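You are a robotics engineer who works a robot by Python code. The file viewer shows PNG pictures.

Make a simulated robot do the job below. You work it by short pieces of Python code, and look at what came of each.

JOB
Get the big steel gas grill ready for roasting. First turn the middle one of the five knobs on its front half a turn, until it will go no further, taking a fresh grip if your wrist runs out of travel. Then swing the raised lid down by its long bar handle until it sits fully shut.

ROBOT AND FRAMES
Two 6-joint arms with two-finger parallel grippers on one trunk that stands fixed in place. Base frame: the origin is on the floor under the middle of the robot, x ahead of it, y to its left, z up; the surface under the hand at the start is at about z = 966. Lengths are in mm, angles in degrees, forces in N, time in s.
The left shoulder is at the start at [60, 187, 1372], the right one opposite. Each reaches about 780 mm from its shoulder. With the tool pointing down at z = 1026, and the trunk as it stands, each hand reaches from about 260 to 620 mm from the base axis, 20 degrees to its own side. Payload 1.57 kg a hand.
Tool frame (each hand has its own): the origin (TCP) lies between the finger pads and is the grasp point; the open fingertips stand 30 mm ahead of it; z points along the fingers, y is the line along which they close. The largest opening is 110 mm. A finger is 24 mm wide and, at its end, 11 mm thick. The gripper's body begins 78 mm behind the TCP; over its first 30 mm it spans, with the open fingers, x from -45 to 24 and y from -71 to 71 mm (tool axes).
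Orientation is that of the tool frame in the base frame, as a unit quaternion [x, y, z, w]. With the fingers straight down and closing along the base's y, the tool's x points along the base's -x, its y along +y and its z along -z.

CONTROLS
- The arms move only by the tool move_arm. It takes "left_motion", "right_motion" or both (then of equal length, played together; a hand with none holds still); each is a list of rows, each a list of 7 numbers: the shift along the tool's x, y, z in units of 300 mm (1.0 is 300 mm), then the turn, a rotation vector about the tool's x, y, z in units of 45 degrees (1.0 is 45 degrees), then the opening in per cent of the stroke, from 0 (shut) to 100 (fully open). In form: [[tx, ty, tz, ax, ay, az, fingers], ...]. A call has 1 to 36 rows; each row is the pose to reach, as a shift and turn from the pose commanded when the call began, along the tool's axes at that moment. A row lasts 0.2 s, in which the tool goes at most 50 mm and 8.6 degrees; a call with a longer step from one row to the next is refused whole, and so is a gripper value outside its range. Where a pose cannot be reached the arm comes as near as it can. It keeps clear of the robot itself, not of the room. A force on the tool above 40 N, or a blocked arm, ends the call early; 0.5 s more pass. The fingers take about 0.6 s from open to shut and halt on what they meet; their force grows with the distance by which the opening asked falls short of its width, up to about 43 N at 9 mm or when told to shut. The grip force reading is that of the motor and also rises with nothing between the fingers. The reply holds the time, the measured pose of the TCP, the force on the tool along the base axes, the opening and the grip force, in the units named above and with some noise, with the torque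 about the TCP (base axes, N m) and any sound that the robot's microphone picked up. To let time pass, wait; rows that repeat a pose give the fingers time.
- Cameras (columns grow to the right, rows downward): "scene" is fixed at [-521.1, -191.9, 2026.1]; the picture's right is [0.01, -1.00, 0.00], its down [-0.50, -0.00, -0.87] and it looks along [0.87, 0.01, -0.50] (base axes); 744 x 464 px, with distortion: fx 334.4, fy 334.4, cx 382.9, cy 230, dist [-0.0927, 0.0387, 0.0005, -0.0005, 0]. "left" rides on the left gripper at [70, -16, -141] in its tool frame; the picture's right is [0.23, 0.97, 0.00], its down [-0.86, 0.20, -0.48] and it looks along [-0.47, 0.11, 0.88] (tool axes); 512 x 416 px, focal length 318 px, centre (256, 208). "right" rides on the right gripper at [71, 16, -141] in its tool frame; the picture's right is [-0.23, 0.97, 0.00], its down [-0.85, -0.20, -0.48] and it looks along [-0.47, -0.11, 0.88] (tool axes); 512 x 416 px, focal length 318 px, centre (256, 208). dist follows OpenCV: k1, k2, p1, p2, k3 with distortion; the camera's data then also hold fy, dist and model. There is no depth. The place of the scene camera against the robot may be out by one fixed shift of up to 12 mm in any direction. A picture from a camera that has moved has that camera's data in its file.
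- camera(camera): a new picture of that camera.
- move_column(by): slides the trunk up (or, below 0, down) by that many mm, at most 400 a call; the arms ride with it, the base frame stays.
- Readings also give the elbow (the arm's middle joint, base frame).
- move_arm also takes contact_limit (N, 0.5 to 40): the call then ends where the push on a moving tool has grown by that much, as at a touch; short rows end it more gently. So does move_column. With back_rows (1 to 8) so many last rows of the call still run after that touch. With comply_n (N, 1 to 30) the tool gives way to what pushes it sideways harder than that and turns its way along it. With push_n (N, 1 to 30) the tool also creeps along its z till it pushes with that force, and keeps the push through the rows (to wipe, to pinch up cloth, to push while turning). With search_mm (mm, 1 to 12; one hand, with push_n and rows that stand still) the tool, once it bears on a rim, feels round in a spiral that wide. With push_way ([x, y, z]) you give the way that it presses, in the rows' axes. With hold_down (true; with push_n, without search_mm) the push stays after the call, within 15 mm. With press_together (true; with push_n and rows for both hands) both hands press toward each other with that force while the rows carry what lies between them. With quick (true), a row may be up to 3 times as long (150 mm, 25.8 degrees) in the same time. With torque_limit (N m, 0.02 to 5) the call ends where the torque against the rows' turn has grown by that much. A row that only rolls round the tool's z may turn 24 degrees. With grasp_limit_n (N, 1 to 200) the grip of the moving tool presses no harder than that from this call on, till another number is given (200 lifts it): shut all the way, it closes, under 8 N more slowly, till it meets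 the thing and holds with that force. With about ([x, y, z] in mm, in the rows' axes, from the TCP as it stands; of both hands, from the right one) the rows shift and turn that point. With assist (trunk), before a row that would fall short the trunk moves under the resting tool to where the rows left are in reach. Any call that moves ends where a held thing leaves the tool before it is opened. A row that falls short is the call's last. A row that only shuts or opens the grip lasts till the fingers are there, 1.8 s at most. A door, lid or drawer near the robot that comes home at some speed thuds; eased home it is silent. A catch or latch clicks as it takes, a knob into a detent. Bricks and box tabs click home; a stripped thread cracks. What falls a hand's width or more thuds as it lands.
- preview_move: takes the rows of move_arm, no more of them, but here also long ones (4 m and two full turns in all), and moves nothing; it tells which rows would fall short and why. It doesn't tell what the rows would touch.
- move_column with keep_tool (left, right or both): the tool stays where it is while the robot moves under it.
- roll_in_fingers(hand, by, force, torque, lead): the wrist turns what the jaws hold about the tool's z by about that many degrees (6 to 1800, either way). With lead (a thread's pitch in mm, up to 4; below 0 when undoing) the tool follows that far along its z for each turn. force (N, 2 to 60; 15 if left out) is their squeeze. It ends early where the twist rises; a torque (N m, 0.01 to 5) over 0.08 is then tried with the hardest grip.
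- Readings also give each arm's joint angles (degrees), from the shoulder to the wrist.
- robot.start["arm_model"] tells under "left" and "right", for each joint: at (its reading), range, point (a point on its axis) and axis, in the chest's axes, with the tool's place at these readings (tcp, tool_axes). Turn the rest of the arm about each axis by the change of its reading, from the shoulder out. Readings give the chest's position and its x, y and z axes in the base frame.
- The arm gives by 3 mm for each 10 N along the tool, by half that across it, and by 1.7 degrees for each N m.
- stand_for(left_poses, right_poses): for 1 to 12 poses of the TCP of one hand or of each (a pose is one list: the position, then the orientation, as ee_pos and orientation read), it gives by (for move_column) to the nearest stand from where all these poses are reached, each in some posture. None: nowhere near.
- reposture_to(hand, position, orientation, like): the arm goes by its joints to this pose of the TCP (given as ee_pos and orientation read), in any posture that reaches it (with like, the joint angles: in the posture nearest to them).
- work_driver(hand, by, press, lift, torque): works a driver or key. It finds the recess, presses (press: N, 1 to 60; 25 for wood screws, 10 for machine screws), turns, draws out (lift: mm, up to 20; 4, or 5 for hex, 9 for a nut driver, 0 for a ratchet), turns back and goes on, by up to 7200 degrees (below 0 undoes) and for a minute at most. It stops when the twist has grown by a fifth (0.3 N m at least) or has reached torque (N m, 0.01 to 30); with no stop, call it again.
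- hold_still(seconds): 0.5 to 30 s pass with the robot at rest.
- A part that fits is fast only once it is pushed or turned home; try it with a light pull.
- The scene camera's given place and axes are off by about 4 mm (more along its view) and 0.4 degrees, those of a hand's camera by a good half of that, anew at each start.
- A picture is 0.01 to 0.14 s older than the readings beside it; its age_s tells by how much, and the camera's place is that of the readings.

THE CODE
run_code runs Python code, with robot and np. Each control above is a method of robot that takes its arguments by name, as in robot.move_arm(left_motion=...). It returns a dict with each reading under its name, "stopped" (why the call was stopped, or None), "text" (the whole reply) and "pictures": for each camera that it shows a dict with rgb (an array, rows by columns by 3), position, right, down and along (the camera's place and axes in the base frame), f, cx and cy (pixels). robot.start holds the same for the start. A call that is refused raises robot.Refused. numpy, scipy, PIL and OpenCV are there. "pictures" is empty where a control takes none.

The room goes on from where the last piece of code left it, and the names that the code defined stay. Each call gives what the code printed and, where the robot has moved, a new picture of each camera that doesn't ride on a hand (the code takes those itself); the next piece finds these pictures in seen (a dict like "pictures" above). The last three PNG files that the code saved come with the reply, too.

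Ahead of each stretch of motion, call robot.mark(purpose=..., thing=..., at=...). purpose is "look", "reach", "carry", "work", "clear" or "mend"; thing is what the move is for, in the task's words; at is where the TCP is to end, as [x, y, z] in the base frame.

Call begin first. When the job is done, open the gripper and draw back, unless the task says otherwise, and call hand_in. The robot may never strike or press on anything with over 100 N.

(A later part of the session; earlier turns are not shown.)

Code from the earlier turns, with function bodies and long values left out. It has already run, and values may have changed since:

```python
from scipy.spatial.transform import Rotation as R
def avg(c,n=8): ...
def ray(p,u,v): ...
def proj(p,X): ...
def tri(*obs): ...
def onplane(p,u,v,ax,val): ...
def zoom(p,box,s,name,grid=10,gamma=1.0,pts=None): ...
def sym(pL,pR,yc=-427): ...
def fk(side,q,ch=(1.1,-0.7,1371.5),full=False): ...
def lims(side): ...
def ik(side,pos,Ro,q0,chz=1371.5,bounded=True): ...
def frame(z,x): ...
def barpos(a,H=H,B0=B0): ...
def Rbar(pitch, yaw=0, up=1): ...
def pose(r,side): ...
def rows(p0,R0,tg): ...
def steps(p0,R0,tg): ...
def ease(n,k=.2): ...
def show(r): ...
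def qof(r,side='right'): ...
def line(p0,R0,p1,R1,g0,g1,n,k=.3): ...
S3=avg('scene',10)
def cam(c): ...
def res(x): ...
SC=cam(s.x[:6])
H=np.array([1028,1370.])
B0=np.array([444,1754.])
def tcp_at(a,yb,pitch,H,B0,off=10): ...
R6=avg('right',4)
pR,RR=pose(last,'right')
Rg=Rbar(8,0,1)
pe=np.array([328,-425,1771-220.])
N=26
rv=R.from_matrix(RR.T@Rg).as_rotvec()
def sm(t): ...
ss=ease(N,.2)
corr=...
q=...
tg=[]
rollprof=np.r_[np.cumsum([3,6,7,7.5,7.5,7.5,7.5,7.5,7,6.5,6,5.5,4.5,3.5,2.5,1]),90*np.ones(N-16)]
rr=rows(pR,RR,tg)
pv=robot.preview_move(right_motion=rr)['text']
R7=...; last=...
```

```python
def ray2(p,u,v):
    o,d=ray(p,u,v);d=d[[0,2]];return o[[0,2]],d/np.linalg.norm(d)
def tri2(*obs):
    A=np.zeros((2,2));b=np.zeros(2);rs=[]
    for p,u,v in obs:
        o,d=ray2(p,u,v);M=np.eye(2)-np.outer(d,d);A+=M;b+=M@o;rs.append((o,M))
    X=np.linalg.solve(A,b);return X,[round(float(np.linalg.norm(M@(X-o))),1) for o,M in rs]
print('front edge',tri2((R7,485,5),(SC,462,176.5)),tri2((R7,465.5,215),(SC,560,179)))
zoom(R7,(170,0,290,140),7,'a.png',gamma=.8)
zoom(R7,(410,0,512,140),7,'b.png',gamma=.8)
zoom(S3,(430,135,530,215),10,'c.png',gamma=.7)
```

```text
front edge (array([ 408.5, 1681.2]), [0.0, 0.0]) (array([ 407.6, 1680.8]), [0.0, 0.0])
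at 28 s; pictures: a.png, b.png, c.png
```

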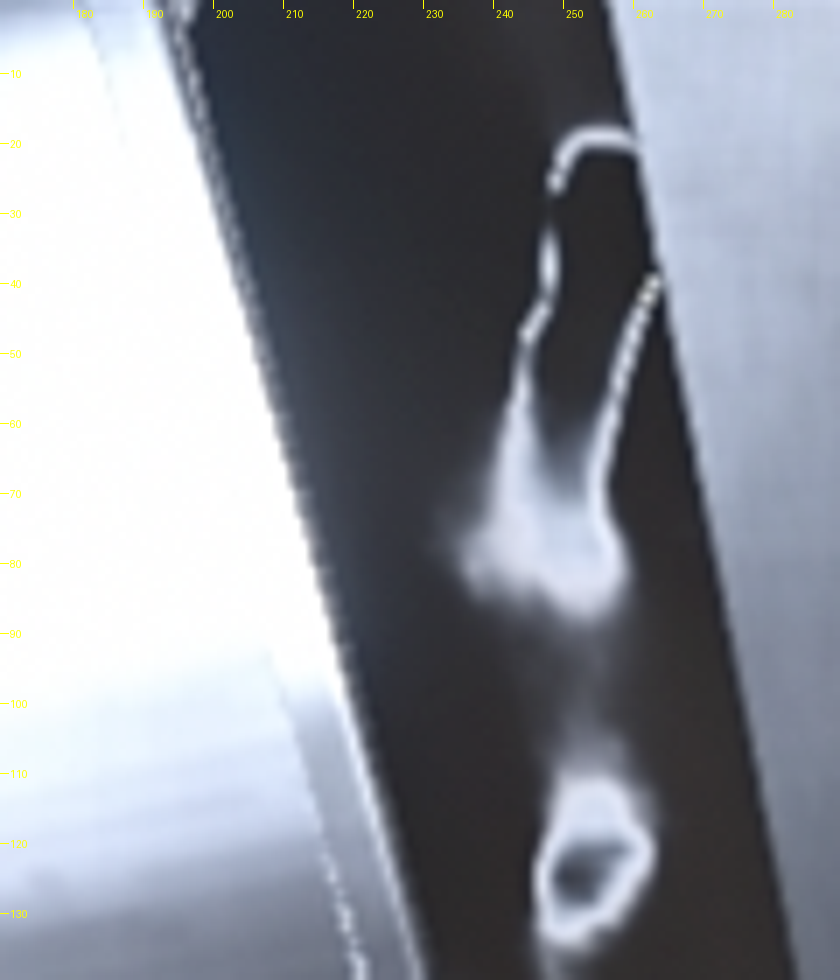

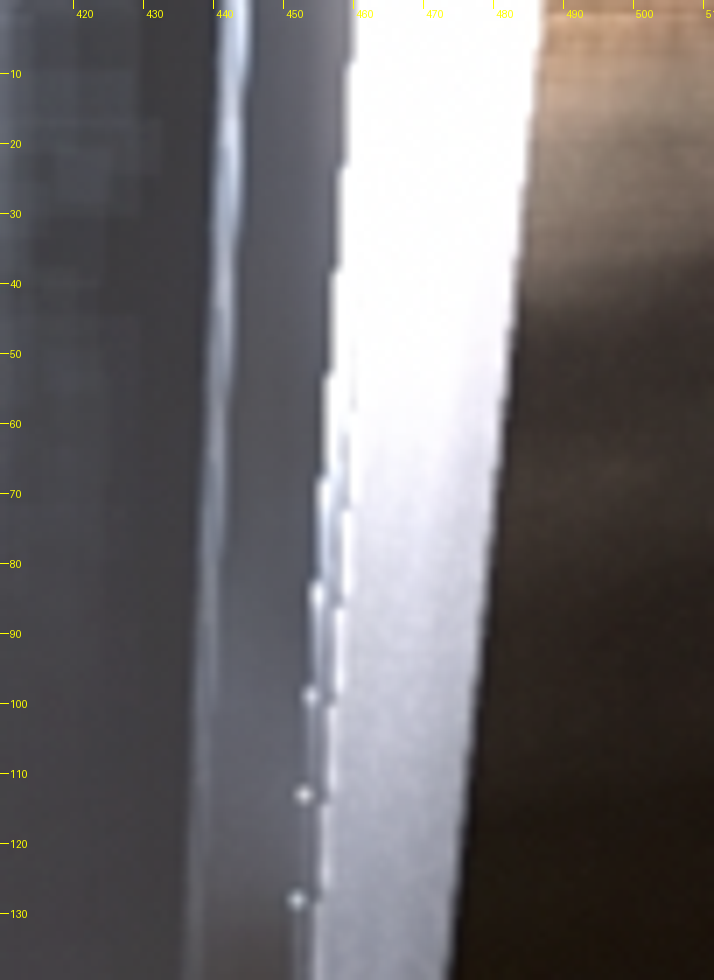

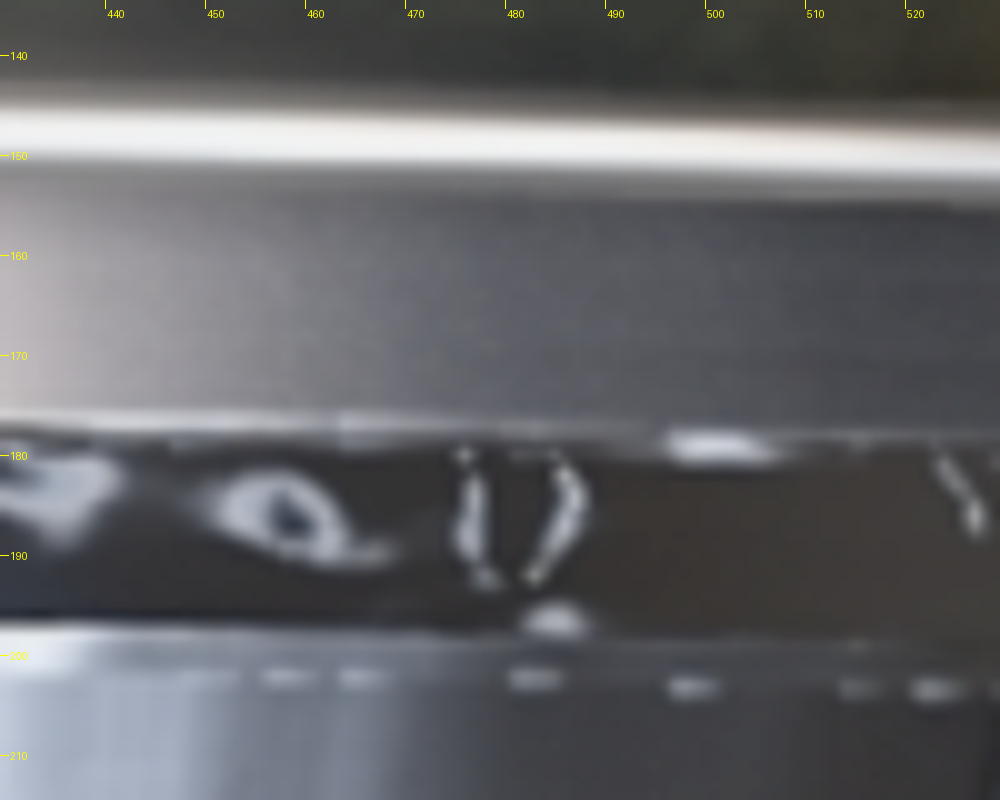

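```python
print('housing top edge',tri2((R7,219.5,100),(SC,462,197.6)))
last=robot.move_column(by=220)
show(last)
R8=avg('right',6)
zoom(R8,(0,0,512,416),2,'a.png',grid=50,gamma=.8)
```

```text
housing top edge (array([1022.4, 1340.6]), [0.0, 0.0])
time_s: 31.2
left_ee_pos: [262.8, 332.1, 1424.4]
left_orientation: [0.0, 1.0, 0.002, 0.0]
left_contact_force: [0.8, -0.4, -0.4]
left_torque: [0.0, 0.0, 0.01]
left_gripper_width: 110.1
left_gripper_force: 0.0
left_joint angles: [35.5, -7.3, 0.0, 99.4, 0.0, 87.9, -35.5]
left_elbow: [58.5, 185.9, 1640.5]
right_ee_pos: [328.0, -422.9, 1770.9]
right_orientation: [0.533, 0.534, 0.463, 0.464]
right_contact_force: [0.3, 0.1, -1.0]
right_torque: [-0.01, -0.03, 0.0]
right_gripper_width: 55.1
right_gripper_force: 0.1
right_joint angles: [83.5, 2.5, 0.0, 54.0, 79.8, 89.1, 34.0]
right_elbow: [64.1, -235.0, 1638.3]
trunk travel left (down, up): [-885.0, 105.0]
chest position: [-0.3, -0.1, 1354.6]
chest axes: [[1.0, 0.0, 0.0002], [0.0, 1.0, 0.0003], [-0.0002, -0.0003, 1.0]]
at 31 s; pictures: scene, a.png
```

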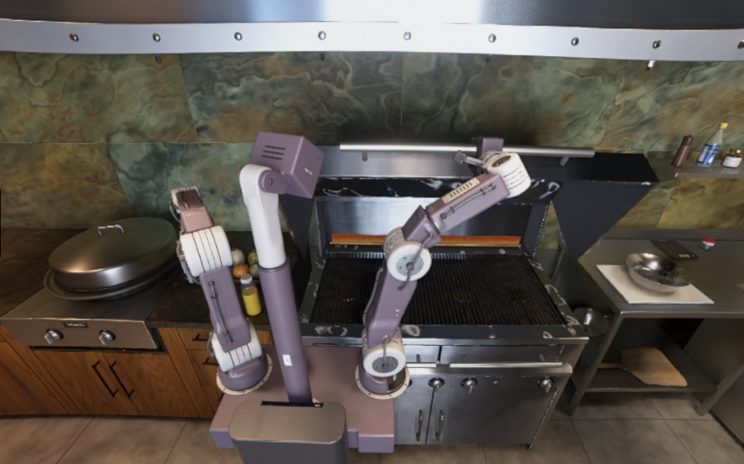

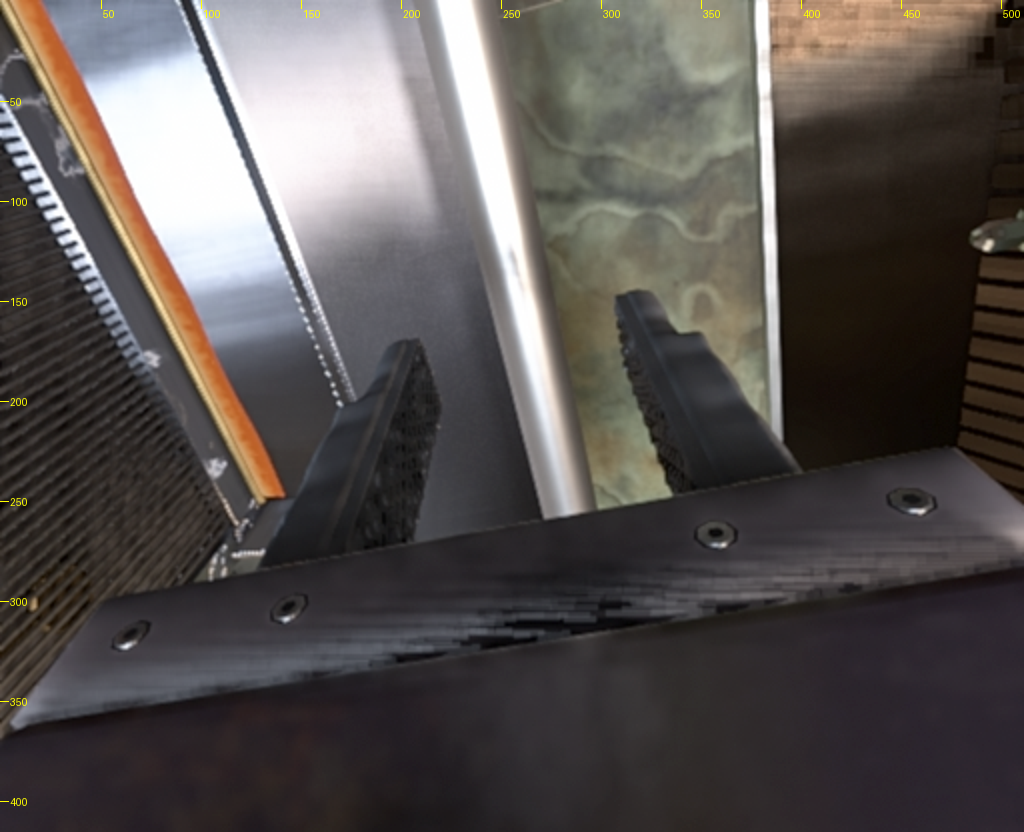

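```python
def ang(p,u,v):
    o,d=ray2(p,u,v);return np.degrees(np.arctan2(d[1],d[0]))
print(R8['position'])
print('lower',[ang(R8,u,v) for u,v in((208.5,5),(233,105),(258,205),(270,255))])
print('upper',[ang(R8,u,v) for u,v in((247,5),(267.5,105),(287.5,205),(297,250))])
print('lid edge',[ang(R8,u,v) for u,v in((98,5),(137,100),(176,195))])
print('edge tri',tri2((R8,137,100),(R7,477.5,100)),tri2((R8,137,100),(R7,477.5,100),(SC,462,176.5)))
print('bar',tri2((R8,250.2,105),(SC,462,148.4)),ang(SC,462,143.8),ang(SC,462,153))
print('tool axis',pose(last,'right')[1][:,2])
zoom(R8,(190,80,320,260),6,'a.png',gamma=.8)
```

```text
[ 192.2 -353.5 1806.8]
lower [np.float64(-14.152864430001069), np.float64(-14.336415030473498), np.float64(-14.484190325503166), np.float64(-14.68619949738546)]
upper [np.float64(-8.461318133962124), np.float64(-8.493304465012686), np.float64(-8.635805285859012), np.float64(-8.609267601146684)]
lid edge [np.float64(-29.511746765939925), np.float64(-29.318928238437692), np.float64(-29.063772959430377)]
edge tri (array([ 411.9, 1683.4]), [0.0, 0.0]) (array([ 410.5, 1682.4]), [1.6, 0.4, 1.8])
bar (array([ 437.9, 1757.1]), [0.0, 0.0]) -14.912855466268587 -16.429408331958292
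tool axis [ 1.  -0.  -0.1]
at 31 s; pictures: a.png
```

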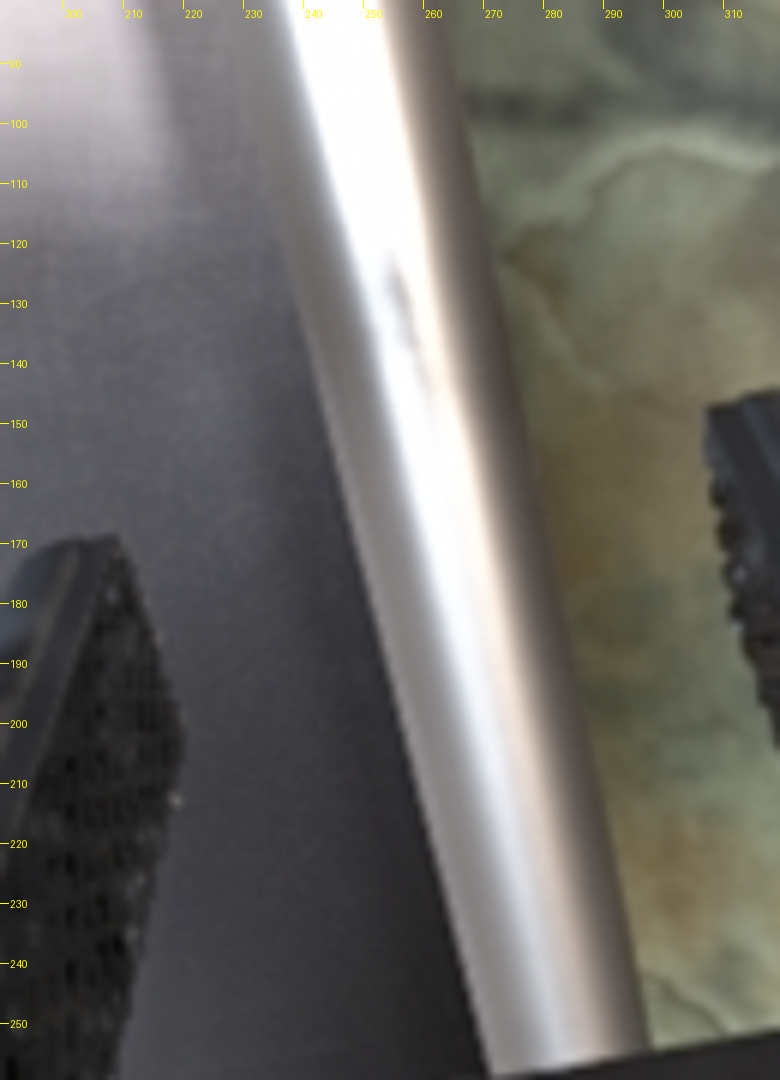

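```python
pR,RR=pose(last,'right')
tg=line(pR,RR,[431,-424,1755.8],Rg,50,50,9,.35)
tg=[(p,M,max(39,50-3*i)) for i,(p,M,g) in enumerate(tg)]
last=robot.move_arm(right_motion=rows(pR,RR,tg))
show(last)
R9=avg('right',4)
zoom(R9,(0,0,512,416),2,'a.png',grid=50,gamma=.8)
```

```text
time_s: 33.5
left_ee_pos: [262.6, 331.3, 1423.7]
left_orientation: [0.0, 1.0, 0.002, 0.0]
left_contact_force: [-0.5, -0.5, 0.3]
left_torque: [-0.03, -0.01, 0.0]
left_gripper_width: 110.1
left_gripper_force: 0.0
left_joint angles: [35.4, -7.4, 0.0, 99.3, 0.0, 88.1, -35.5]
left_elbow: [58.5, 185.9, 1640.5]
right_ee_pos: [430.7, -424.9, 1756.7]
right_orientation: [0.534, 0.535, 0.464, 0.462]
right_contact_force: [0.5, 0.4, -0.8]
right_torque: [0.01, 0.0, -0.01]
right_gripper_width: 42.9
right_gripper_force: 0.1
right_joint angles: [61.1, 7.9, 0.0, 51.2, 67.2, 70.4, 37.1]
right_elbow: [96.0, -251.9, 1635.0]
right joints allow a turn about the tool's z of: [130.0, -200.0]
trunk travel left (down, up): [-885.0, 105.0]
chest position: [0.0, -0.1, 1354.7]
chest axes: [[1.0, 0.0, 0.0], [0.0, 1.0, 0.0003], [0.0, -0.0003, 1.0]]
at 34 s; pictures: scene, a.png
```

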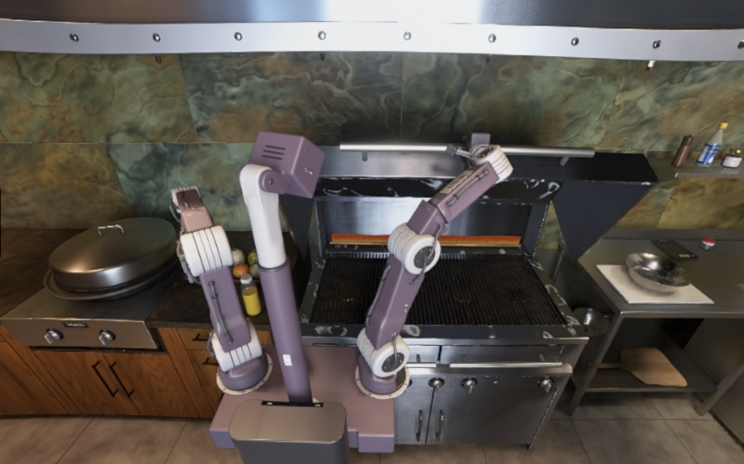

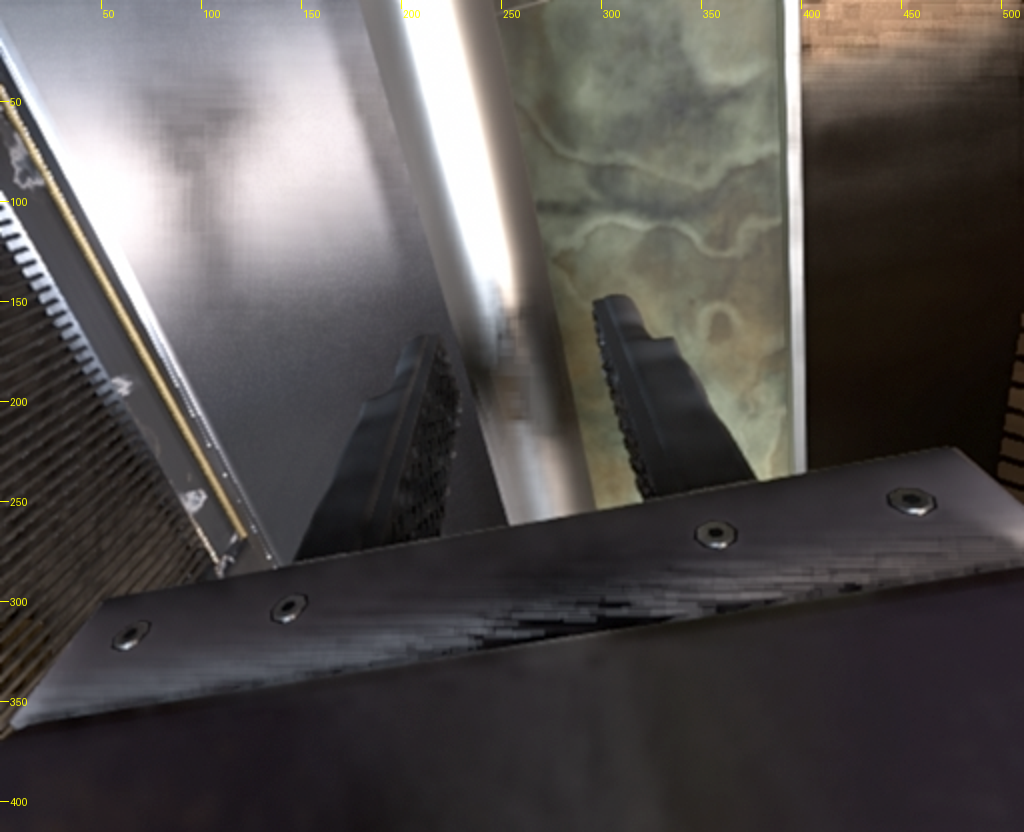

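```python
np.set_printoptions(suppress=True,precision=2,linewidth=170)
lo=[ang(R9,u,v) for u,v in((180,5),(208,100),(238,200),(254,258))];up=[ang(R9,u,v) for u,v in((244.5,5),(266,100),(286.5,200),(297,250))]
print(np.array(lo),np.array(up),R9['position'])
w9=np.mean(up)-np.mean(lo);w8=5.87
dd=np.linalg.norm((R9['position']-R8['position'])[[0,2]])
d9=dd*np.sin(np.radians(w8/2))/(np.sin(np.radians(w9/2))-np.sin(np.radians(w8/2)))
a=np.radians((np.mean(up)+np.mean(lo))/2)
print(w9,d9,'diam',2*d9*np.sin(np.radians(w9/2)),R9['position'][[0,2]]+d9*np.array([np.cos(a),np.sin(a)]))
print('housing edge',tri2((R7,219.5,100),(SC,462,197.6)))
zoom(R9,(170,80,330,270),6,'a.png',gamma=.7)
```

```text
[-18.42 -18.4  -18.29 -18.5 ] [-8.95 -8.73 -8.84 -8.86] [ 295.3 -352.9 1792.9]
9.556509628820429 165.9611010376707 diam 27.64900102887059 [ 456.59 1753.81]
housing edge (array([1022.42, 1340.64]), [0.0, 0.0])
at 34 s; pictures: a.png
```

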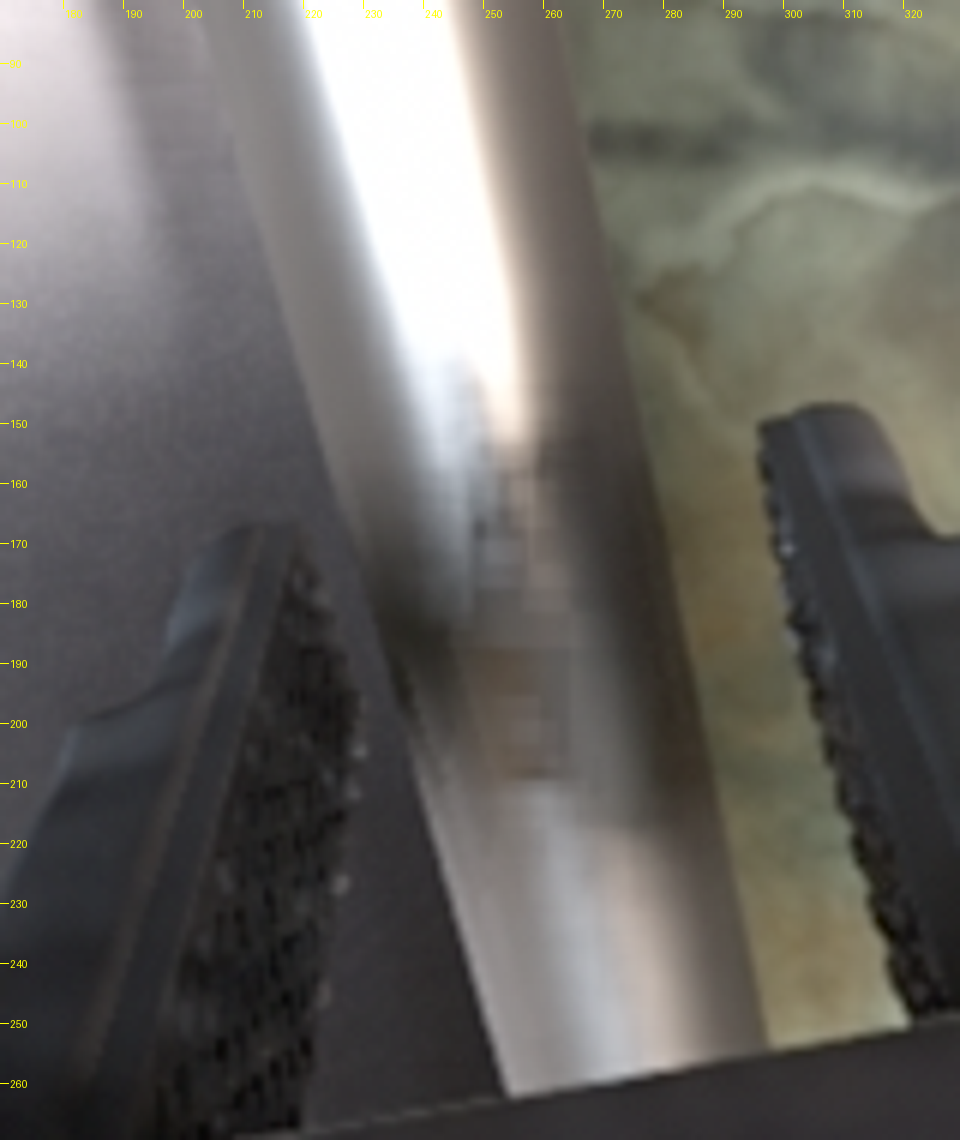

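```python
from scipy.ndimage import map_coordinates
def prof(p,a0,a1,y0,y1,step=.02):
    A=np.arange(a0,a1,step);out=[]
    for a in A:
        ys=np.linspace(y0,y1,30)
        X=p['position']+np.stack([np.cos(np.radians(a))*np.ones(30),ys,np.sin(np.radians(a))*np.ones(30)],1)*200
        uv=proj(p,X)
        out.append([map_coordinates(p['rgb'][...,c].astype(float),[uv[:,1],uv[:,0]],order=1).mean() for c in range(3)])
    return A,np.array(out)
def edge(p,a,y0,y1,w=.6):
    A,I=prof(p,a-w,a+w,y0,y1);g=np.linalg.norm(np.gradient(I,axis=0),axis=1);g=np.maximum(g-.5*g.max(),0)
    return (A*g).sum()/g.sum()
for y0,y1 in((-.7,-.6),(-.6,-.5),(-.4,-.3),(-.3,-.2)):
    e8=[edge(R8,-14.5,y0,y1),edge(R8,-8.55,y0,y1)];e9=[edge(R9,-18.4,y0,y1),edge(R9,-8.85,y0,y1)]
    w8=e8[1]-e8[0];w9=e9[1]-e9[0]
    d9=dd*np.sin(np.radians(w8/2))/(np.sin(np.radians(w9/2))-np.sin(np.radians(w8/2)));a=np.radians(np.mean(e9))
    print(np.array(e8),np.array(e9),'d',d9,'diam',2*d9*np.sin(np.radians(w9/2)),R9['position'][[0,2]]+d9*np.array([np.cos(a),np.sin(a)]))
```

```text
[-14.57  -8.44] [-18.69  -8.83] d 171.65182389669087 diam 29.509121025962994 [ 462.02 1752.06]
[-14.55  -8.75] [-18.65  -8.81] d 149.40086453701917 diam 25.6397093385495 [ 440.43 1757.44]
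[-14.49  -8.95] [-18.5   -8.75] d 136.8012001824205 diam 23.25571660378104 [ 428.25 1760.68]
[-14.45  -8.69] [-18.53  -8.72] d 148.67414781848274 diam 25.419285507817616 [ 439.79 1757.87]
at 34 s; pictures: none, as the robot has not moved
```

```python
last=robot.move_arm(right_motion=[[0,-0.5/300,4/300,0,0,0,34],[0,-0.5/300,4/300,0,0,0,0]],grasp_limit_n=18)
show(last)
R10=avg('right',4);S4=avg('scene',8)
zoom(R10,(170,80,330,270),5,'a.png',gamma=.7)
print([ [edge(R10,-18.8,y0,y1,.9),edge(R10,-8.9,y0,y1,.9)] for y0,y1 in((-.6,-.5),(-.3,-.2))],R10['position'])
```

```text
time_s: 34.8
left_ee_pos: [262.8, 331.0, 1423.9]
left_orientation: [0.0, 1.0, 0.002, 0.0]
left_contact_force: [-0.6, -0.8, 0.5]
left_torque: [-0.03, -0.01, 0.04]
left_gripper_width: 110.1
left_gripper_force: 0.0
left_joint angles: [35.4, -7.4, 0.0, 99.2, -0.1, 88.1, -35.4]
left_elbow: [58.5, 185.9, 1640.5]
right_ee_pos: [434.9, -424.7, 1753.1]
right_orientation: [0.534, 0.535, 0.463, 0.462]
right_contact_force: [-1.8, 2.2, -0.5]
right_torque: [-0.04, 0.06, -0.07]
right_gripper_width: 29.0
right_gripper_force: 17.4
right_joint angles: [60.5, 8.0, 0.0, 51.6, 66.8, 69.9, 36.8]
right_elbow: [95.0, -249.2, 1631.6]
right joints allow a turn about the tool's z of: [130.0, -200.0]
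trunk travel left (down, up): [-885.0, 105.0]
chest position: [0.2, -0.4, 1354.6]
chest axes: [[1.0, 0.0, -0.0001], [0.0, 1.0, 0.0005], [0.0001, -0.0005, 1.0]]
[[np.float64(-18.233702935297767), np.float64(-8.196499801593358)], [np.float64(-18.098741886082433), np.float64(-8.058284305739093)]] [ 299.5 -354.8 1790.3]
at 35 s; pictures: scene, a.png
```

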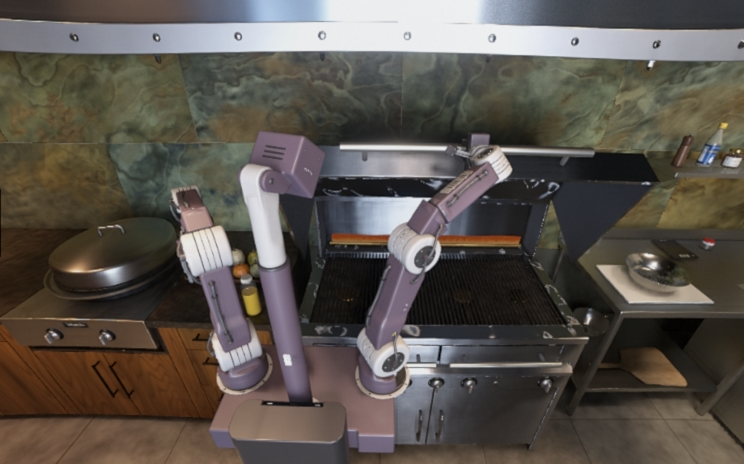

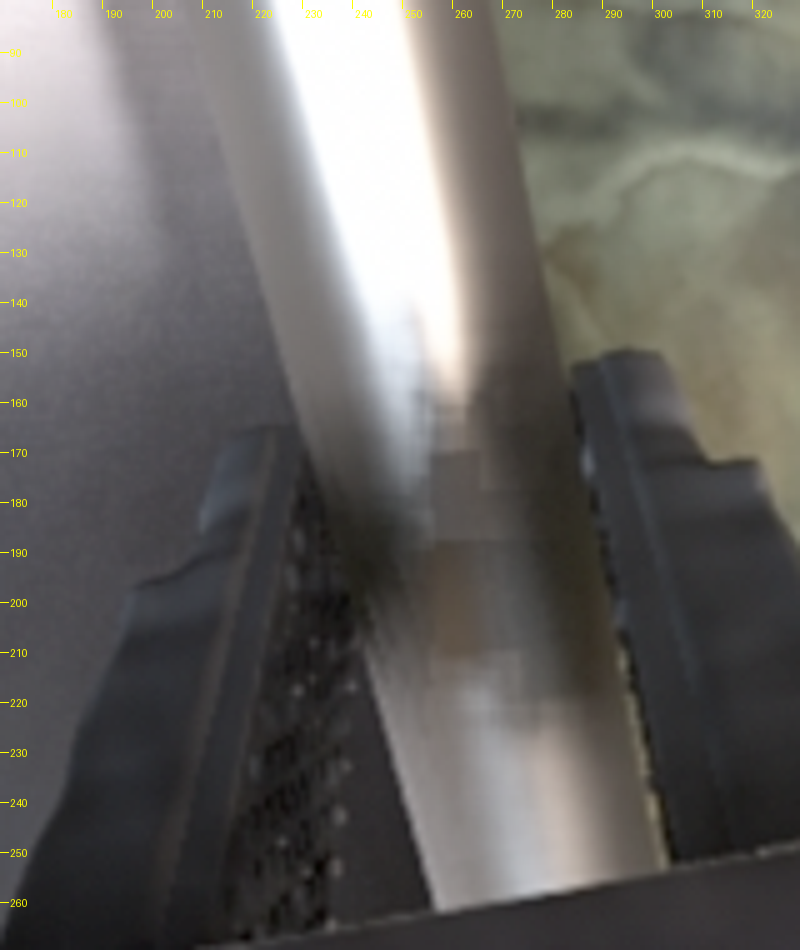

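```python
for nm,p,los,ups in (('R8',R8,-14.5,-8.6),('R9',R9,-18.4,-8.8)):
    for y0,y1 in ((-.68,-.58),):
        for a in (los,ups):
            A,I=prof(p,a-.7,a+.71,y0,y1,.1);print(nm,np.round(A,1));print(np.round(I[:,0]),np.round(I[:,1]))
b=onplane(SC,561.3,163.7,0,468);print('post',b,onplane(SC,565.8,157,1,b[1]))
for u in (440,462,480):
    print([S3['rgb'][v,u].tolist() for v in range(140,157)])
zoom(S3,(548,140,602,172),20,'a.png',gamma=.7,grid=5)
```

```text
R8 [-15.2 -15.1 -15.  -14.9 -14.8 -14.7 -14.6 -14.5 -14.4 -14.3 -14.2 -14.1 -14.  -13.9 -13.8]
[ 25.  25.  24.  24.  30.  44.  65.  88. 108. 119. 121. 121. 118. 116. 115.] [ 24.  23.  22.  22.  28.  42.  62.  85. 104. 114. 117. 115. 113. 111. 109.]
R8 [-9.3 -9.2 -9.1 -9.  -8.9 -8.8 -8.7 -8.6 -8.5 -8.4 -8.3 -8.2 -8.1 -8.  -7.9]
[75. 71. 68. 65. 63. 61. 61. 65. 72. 82. 91. 96. 98. 98. 98.] [68. 64. 62. 59. 57. 55. 55. 58. 65. 75. 83. 87. 89. 90. 90.]
R9 [-19.1 -19.  -18.9 -18.8 -18.7 -18.6 -18.5 -18.4 -18.3 -18.2 -18.1 -18.  -17.9 -17.8 -17.7]
[ 21.  22.  29.  45.  67.  90. 108. 117. 119. 117. 115. 113. 112. 111. 112.] [ 20.  20.  27.  42.  64.  86. 104. 113. 114. 112. 109. 107. 106. 106. 106.]
R9 [-9.5 -9.4 -9.3 -9.2 -9.1 -9.  -8.9 -8.8 -8.7 -8.6 -8.5 -8.4 -8.3 -8.2 -8.1]
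[51. 51. 51. 51. 52. 56. 61. 68. 74. 78. 80. 80. 80. 80. 80.] [45. 45. 45. 45. 47. 50. 55. 62. 68. 71. 73. 74. 74. 74. 74.]
post [ 468.  -741.4 1708.9] [ 452.7 -741.4 1735.4]
[[47, 46, 46], [50, 49, 48], [57, 56, 54], [76, 74, 72], [92, 90, 87], [126, 123, 120], [190, 187, 185], [230, 230, 229], [235, 237, 237], [225, 228, 230], [180, 183, 186], [123, 124, 126], [105, 104, 105], [104, 102, 104], [105, 102, 105], [109, 107, 111], [112, 110, 114]]
[[35, 35, 34], [36, 36, 36], [40, 40, 40], [55, 54, 53], [73, 70, 68], [95, 90, 87], [154, 148, 144], [221, 217, 212], [236, 235, 233], [235, 236, 236], [219, 221, 221], [138, 139, 140], [94, 94, 95], [85, 85, 87], [76, 76, 79], [74, 73, 78], [77, 77, 82]]
[[28, 29, 28], [27, 28, 28], [28, 29, 29], [35, 35, 35], [54, 53, 52], [70, 67, 65], [110, 104, 100], [183, 178, 174], [230, 227, 226], [237, 237, 237], [222, 223, 225], [148, 150, 151], [93, 93, 95], [77, 78, 80], [63, 64, 67], [53, 54, 59], [52, 53, 59]]
at 35 s; pictures: a.png
```

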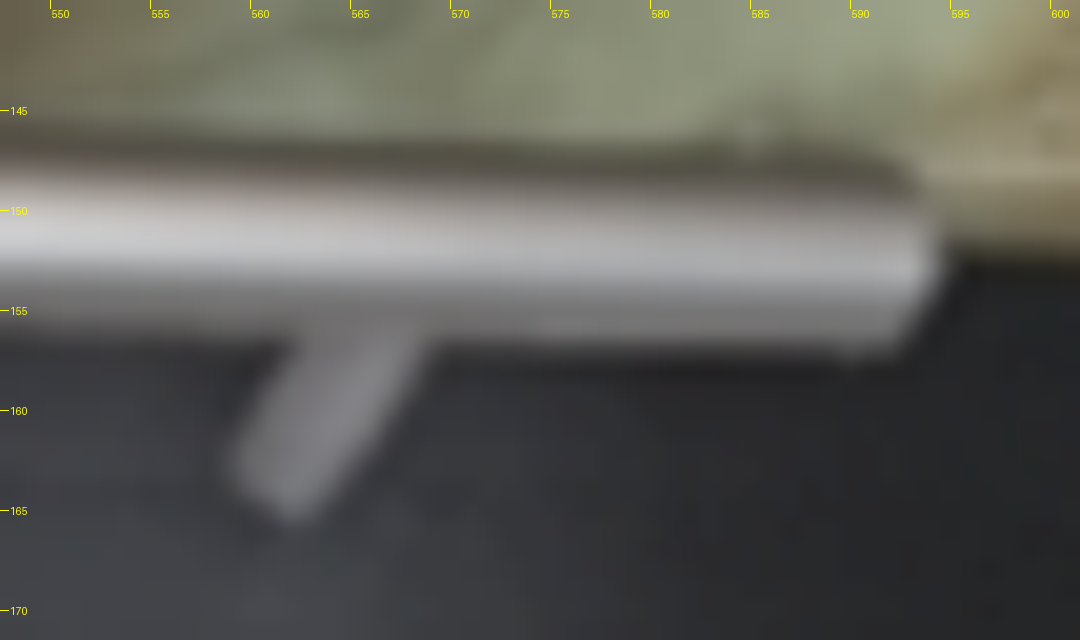

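```python
zoom(R7,(440,150,512,280),8,'a.png',gamma=.7)
print(R7['position'],[ang(R7,u,v) for u,v in ((511,200),(509,220),(507,245),(511,250),(511,100),(511,5))])
for c,r in (((441,1756),13),((461,1750),15)):
    v=np.array(c)-R7['position'][[0,2]];print(np.degrees(np.arctan2(v[1],v[0])-np.arcsin(r/np.linalg.norm(v))))
```

```text
[ 190.1 -352.1 1587.8] [np.float64(29.073061533284235), np.float64(29.24580644432396), np.float64(29.545077965896485), np.float64(30.195156970703124), np.float64(27.246171867451313), np.float64(25.887855098503906)]
31.37074850002294
28.187904282707304
at 35 s; pictures: a.png
```

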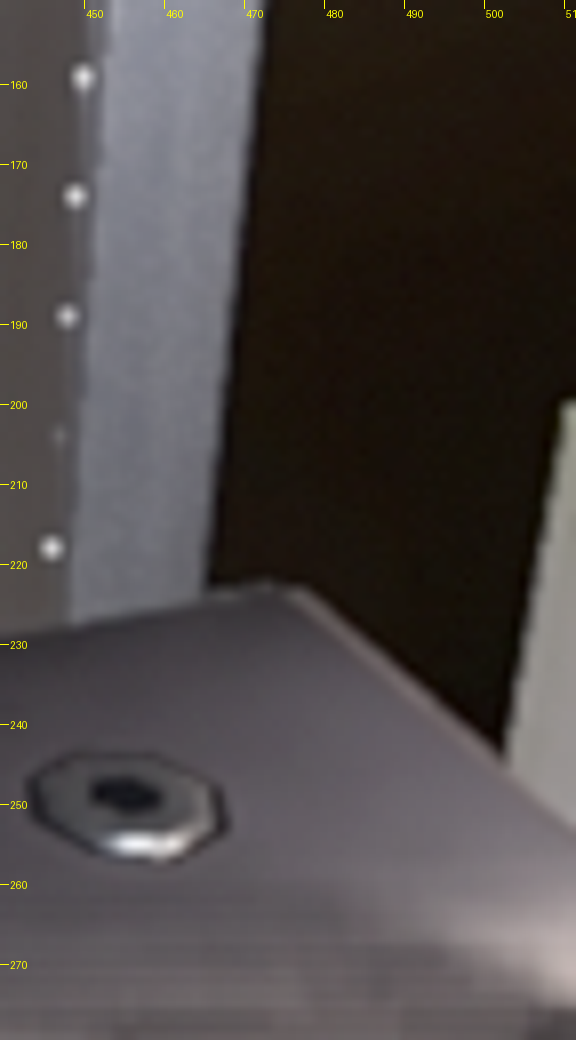

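```python
robot.mark(purpose='mend',thing='long bar handle of the lid',at=[447,-425,1752])
last=robot.move_arm(right_motion=[[0,0,0,0,0,0,32],[0,0,4/300,0,0,0,32],[0,0,9/300,0,0,0,32],[0,0,12/300,0,0,0,32]],contact_limit=6)
print(last['stopped'],last['right_ee_pos'],last['right_contact_force'],last['right_gripper_width'])
last=robot.move_arm(right_motion=[[0,0,0,0,0,0,0]],grasp_limit_n=20)
show(last)
R10=avg('right',4);S4=avg('scene',8)
zoom(R10,(170,80,330,270),5,'a.png',gamma=.7)
```

```text
stopped in row 1 (right hand): the force on the tool changed by as much as was asked; the commanded pose now lies on the row's line, as far along as the tool got [434.2, -422.8, 1754.6] [0.5, -0.2, 0.5] 35.8
time_s: 36.4
left_ee_pos: [262.6, 331.0, 1423.8]
left_orientation: [0.0, 1.0, 0.002, 0.0]
left_contact_force: [0.5, 0.0, 0.2]
left_mean force: [-0.1, -0.17, -0.19]
left_torque: [0.0, 0.0, 0.01]
left_gripper_width: 110.1
left_gripper_force: 0.1
left_joint angles: [35.4, -7.4, 0.0, 99.3, -0.1, 88.1, -35.5]
left_elbow: [58.5, 185.9, 1640.5]
right_ee_pos: [436.1, -424.4, 1753.2]
right_orientation: [0.534, 0.535, 0.464, 0.462]
right_contact_force: [-0.9, -1.9, 0.1]
right_mean force: [-0.13, -0.21, 0.15]
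right_torque: [-0.05, -0.07, -0.01]
right_gripper_width: 29.2
right_gripper_force: 17.5
right_joint angles: [60.4, 7.9, 0.0, 52.0, 66.9, 69.6, 36.5]
right_elbow: [96.0, -248.9, 1634.1]
right joints allow a turn about the tool's z of: [130.0, -210.0]
trunk travel left (down, up): [-884.0, 106.0]
chest position: [0.0, -0.4, 1354.6]
chest axes: [[1.0, 0.0, 0.0], [0.0, 1.0, 0.0005], [0.0, -0.0005, 1.0]]
at 36 s; pictures: scene, a.png
```

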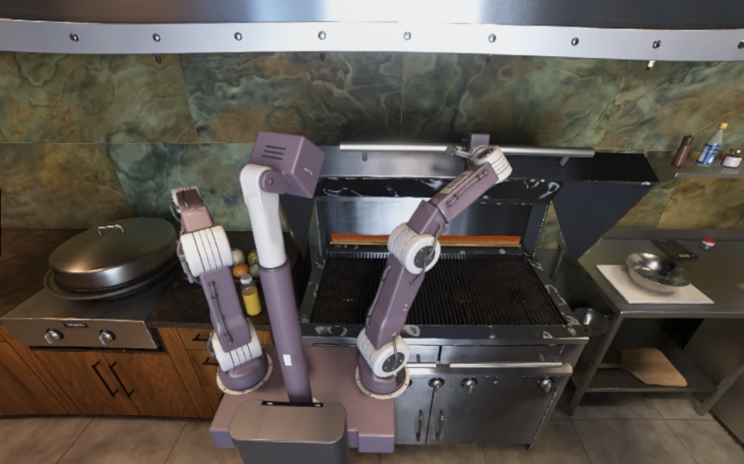

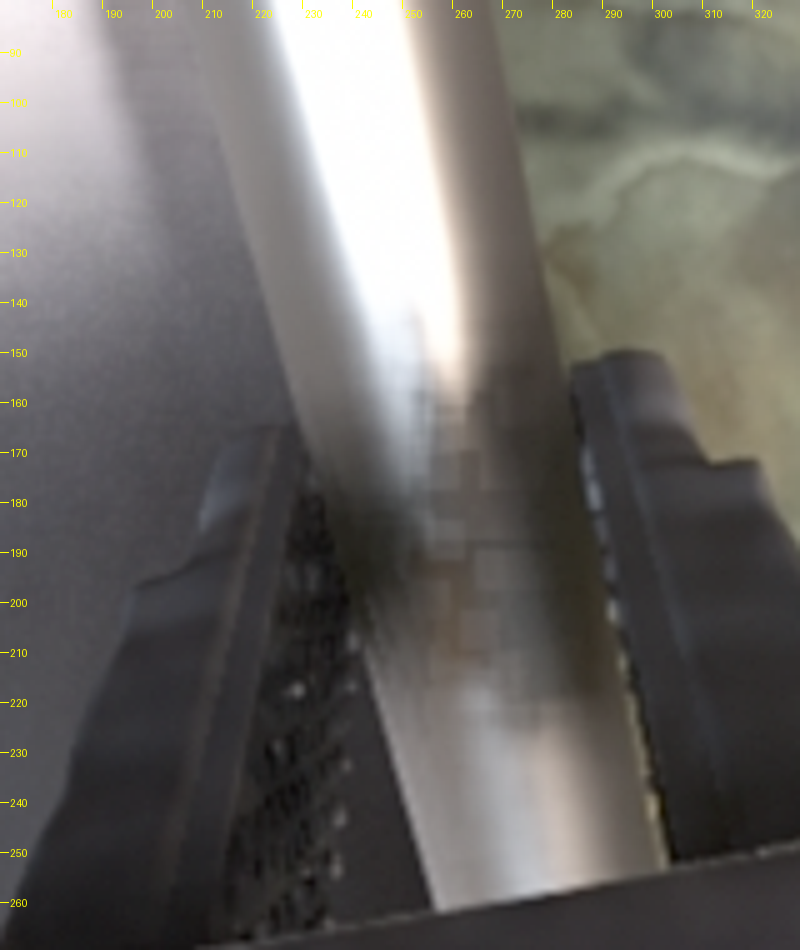

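```python
last=robot.move_arm(right_motion=[[0,0,0,0,0,0,32],[0,0,4/300,0,0,0,32],[0,0,9/300,0,0,0,32],[0,0,11.5/300,0,0,0,32]])
print(last['stopped'],last['right_ee_pos'],last['right_contact_force'],last['right_gripper_width'])
if not last['stopped'] and np.linalg.norm(last['right_contact_force'])<4:
    last=robot.move_arm(right_motion=[[0,0,0,0,0,0,0]],grasp_limit_n=20)
show(last)
R10=avg('right',4);S4=avg('scene',8)
zoom(R10,(170,80,330,270),5,'a.png',gamma=.7)
```

```text
None [446.3, -423.9, 1752.2] [0.8, -0.2, 0.7] 34.9
time_s: 38.9
left_ee_pos: [262.7, 331.6, 1423.7]
left_orientation: [0.0, 1.0, 0.002, 0.0]
left_contact_force: [0.6, 1.0, -0.1]
left_mean force: [0.12, 0.29, -0.18]
left_torque: [0.01, -0.01, 0.0]
left_gripper_width: 110.1
left_gripper_force: 0.2
left_joint angles: [35.4, -7.4, 0.0, 99.2, -0.1, 88.1, -35.5]
left_elbow: [58.5, 185.9, 1640.5]
right_ee_pos: [446.5, -423.9, 1752.0]
right_orientation: [0.534, 0.535, 0.464, 0.462]
right_contact_force: [-2.0, 1.9, -0.5]
right_mean force: [-0.21, 0.83, -0.13]
right_torque: [-0.04, 0.0, -0.16]
right_gripper_width: 28.9
right_gripper_force: 17.9
right_joint angles: [58.4, 9.0, 0.0, 51.0, 65.8, 68.0, 37.2]
right_elbow: [99.9, -252.8, 1631.8]
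right joints allow a turn about the tool's z of: [130.0, -210.0]
trunk travel left (down, up): [-884.0, 106.0]
chest position: [0.1, 0.2, 1354.6]
chest axes: [[1.0, 0.0, -0.0001], [0.0, 1.0, 0.0001], [0.0001, -0.0001, 1.0]]
at 39 s; pictures: scene, a.png
```

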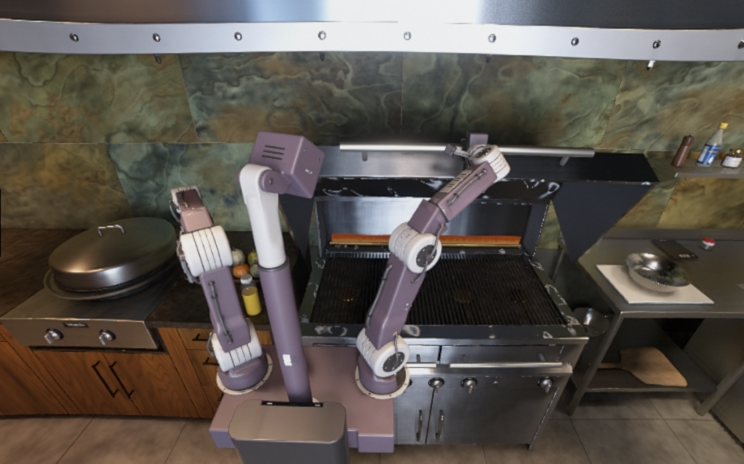

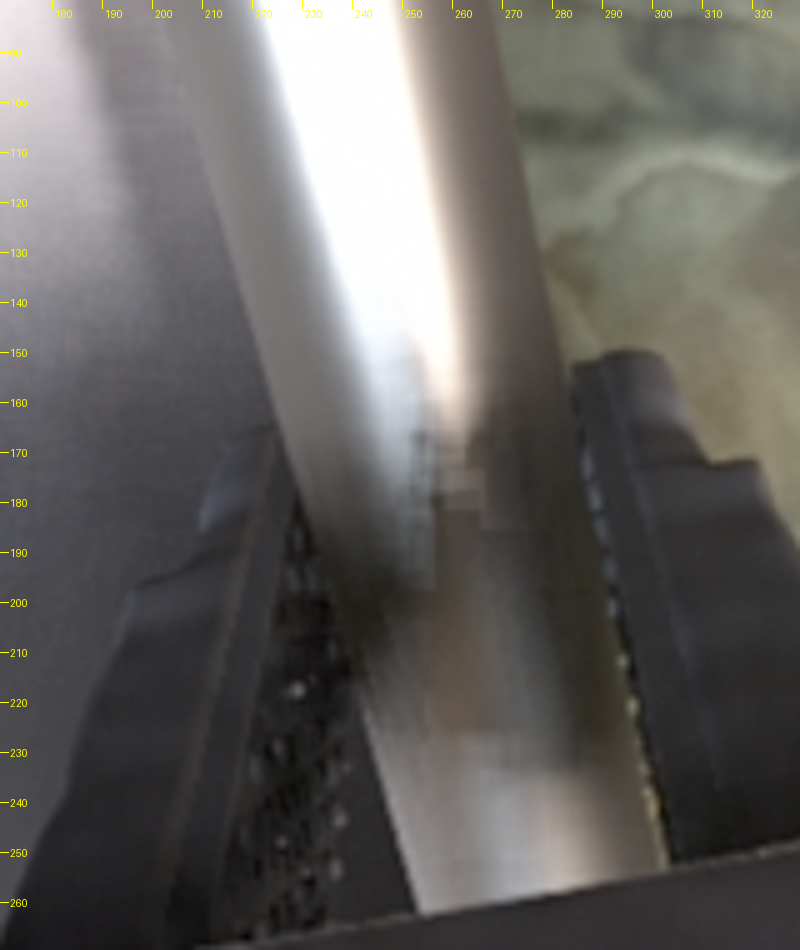

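```python
pR,RR=pose(last,'right')
OFF=14.
Bs=(pR+RR[:,2]*OFF)[[0,2]];H=np.array([1032,1358.]);YB=pR[1]
def pitch_at(a):return 8.1-25*a/62
def arc(As,H,Bs,a0=0):
    out=[]
    for a in As:
        b=barpos(a-a0,H,Bs);M=Rbar(pitch_at(a),0,1)
        out.append((np.array([b[0],YB,b[1]])-M[:,2]*OFF,M,0))
    return out
full=arc(np.linspace(2,65,30),H,Bs)
pv=robot.preview_move(right_motion=rows(pR,RR,full))['text'];print(pv,full[-1][0])
if 'every row' in pv:
    robot.mark(purpose='work',thing='lid of the grill',at=[404,-424,1033])
    tg=arc(22*ease(13,.3),H,Bs);print(steps(pR,RR,tg).max(0),tg[-1][0])
    last=robot.move_arm(right_motion=rows(pR,RR,tg))
    show(last)
    R11=avg('right',4);S5=avg('scene',8)
    zoom(R11,(0,0,512,416),2,'a.png',grid=50,gamma=.7)
    zoom(S5,(240,150,700,360),3,'b.png',grid=20,gamma=.6)
```

```text
every row is in reach [ 421.83 -423.9  1001.23]
[29.46  0.97] [ 341.14 -423.9  1507.13]
time_s: 42.0
left_ee_pos: [260.7, 332.2, 1425.7]
left_orientation: [0.0, 1.0, 0.002, 0.001]
left_contact_force: [-0.4, -0.1, -0.7]
left_torque: [-0.01, -0.02, -0.04]
left_gripper_width: 110.1
left_gripper_force: 0.1
left_joint angles: [35.4, -7.3, 0.0, 99.2, -0.1, 88.1, -35.4]
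left_elbow: [58.5, 185.9, 1640.5]
right_ee_pos: [335.6, -424.6, 1512.1]
right_orientation: [0.494, 0.494, 0.505, 0.507]
right_contact_force: [-4.7, 0.8, 5.6]
right_torque: [0.04, -0.24, 0.0]
right_gripper_width: 28.9
right_gripper_force: 17.7
right_joint angles: [81.4, -1.5, 0.0, 131.7, 96.6, 84.1, -40.7]
right_elbow: [63.0, -212.6, 1643.0]
right joints allow a turn about the tool's z of: [210.0, -130.0]
trunk travel left (down, up): [-884.0, 106.0]
chest position: [-2.7, -0.0, 1355.5]
chest axes: [[1.0, -0.0001, 0.002], [0.0001, 1.0, -0.0002], [-0.002, 0.0002, 1.0]]
at 42 s; pictures: scene, a.png, b.png
```

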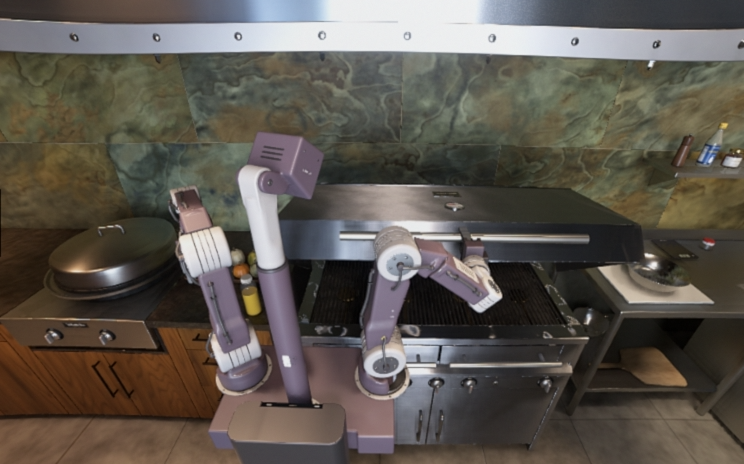

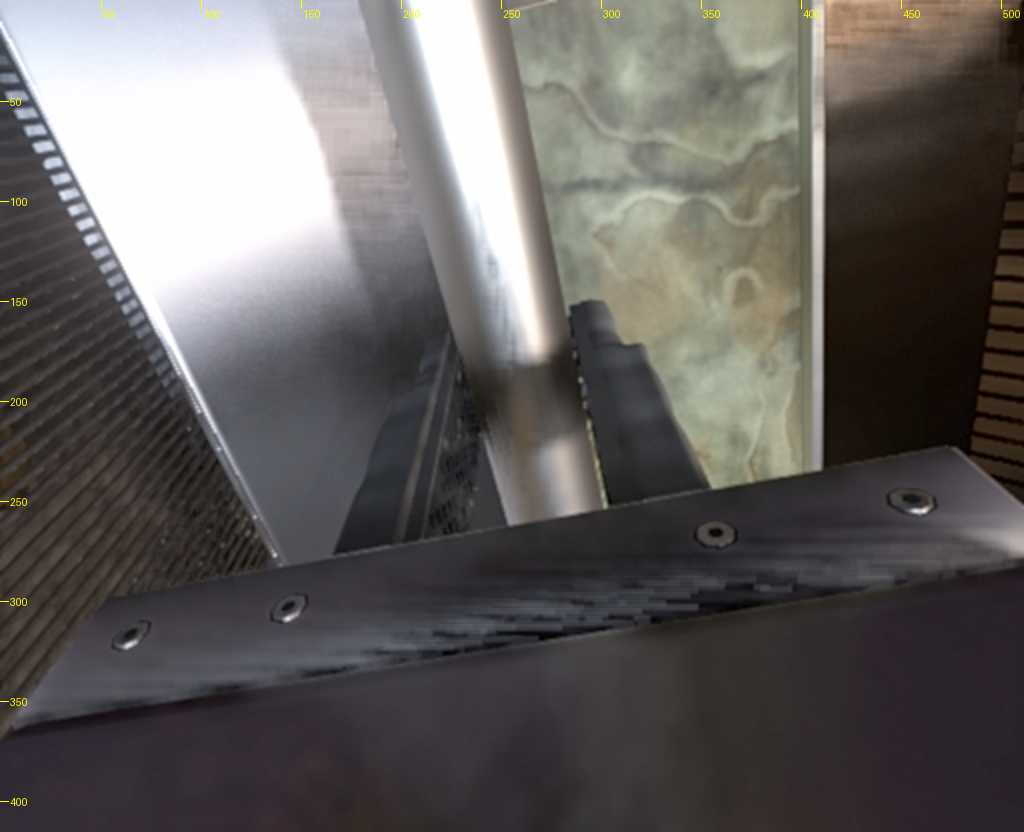

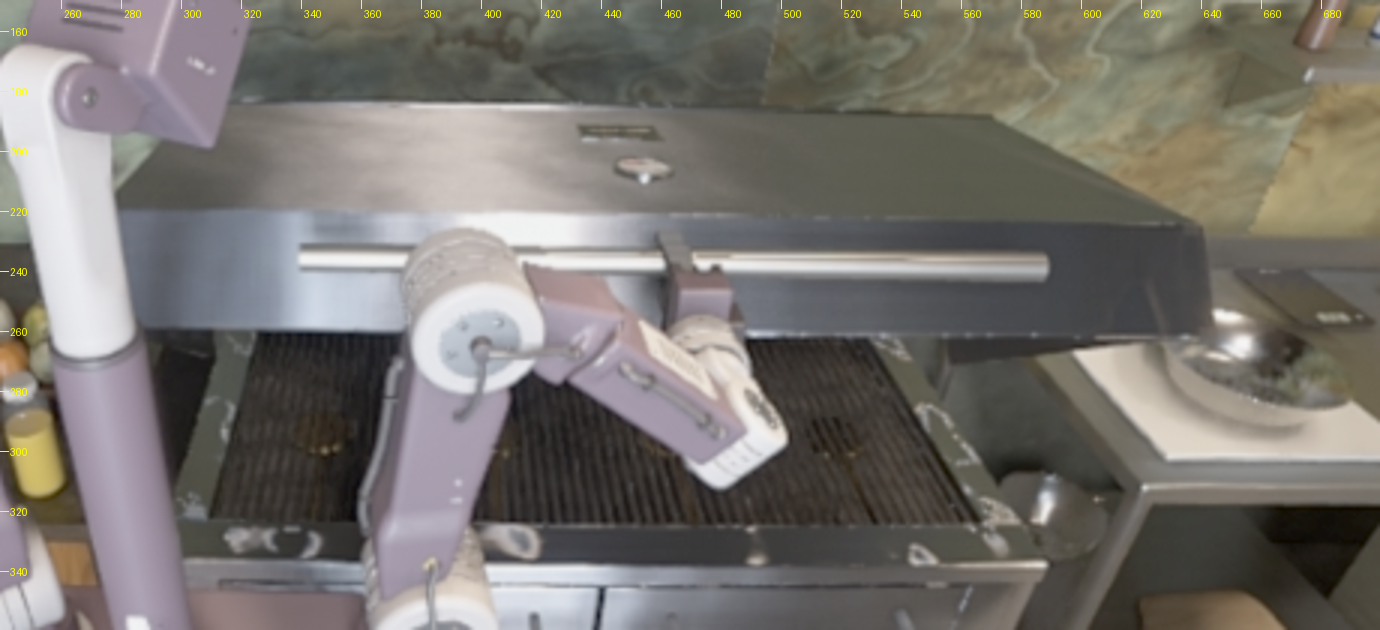

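```python
zoom(S5,(535,180,665,285),10,'a.png',gamma=.55)
zoom(R11,(170,80,330,270),5,'b.png',gamma=.7)
for p in (R10,R11):
    z=np.array(p['along']);
    print([onplane(p,u,v,0,0) is None for u,v in ()])
print(ang(R11,70,140),ang(R11,130,260),R11['position'],ang(R10,70,140))
```

```text
[]
[]
-31.553594910483866 -31.948918909727155 [ 195.1 -351.9 1523.8] -41.14281327952493
at 42 s; pictures: a.png, b.png
```

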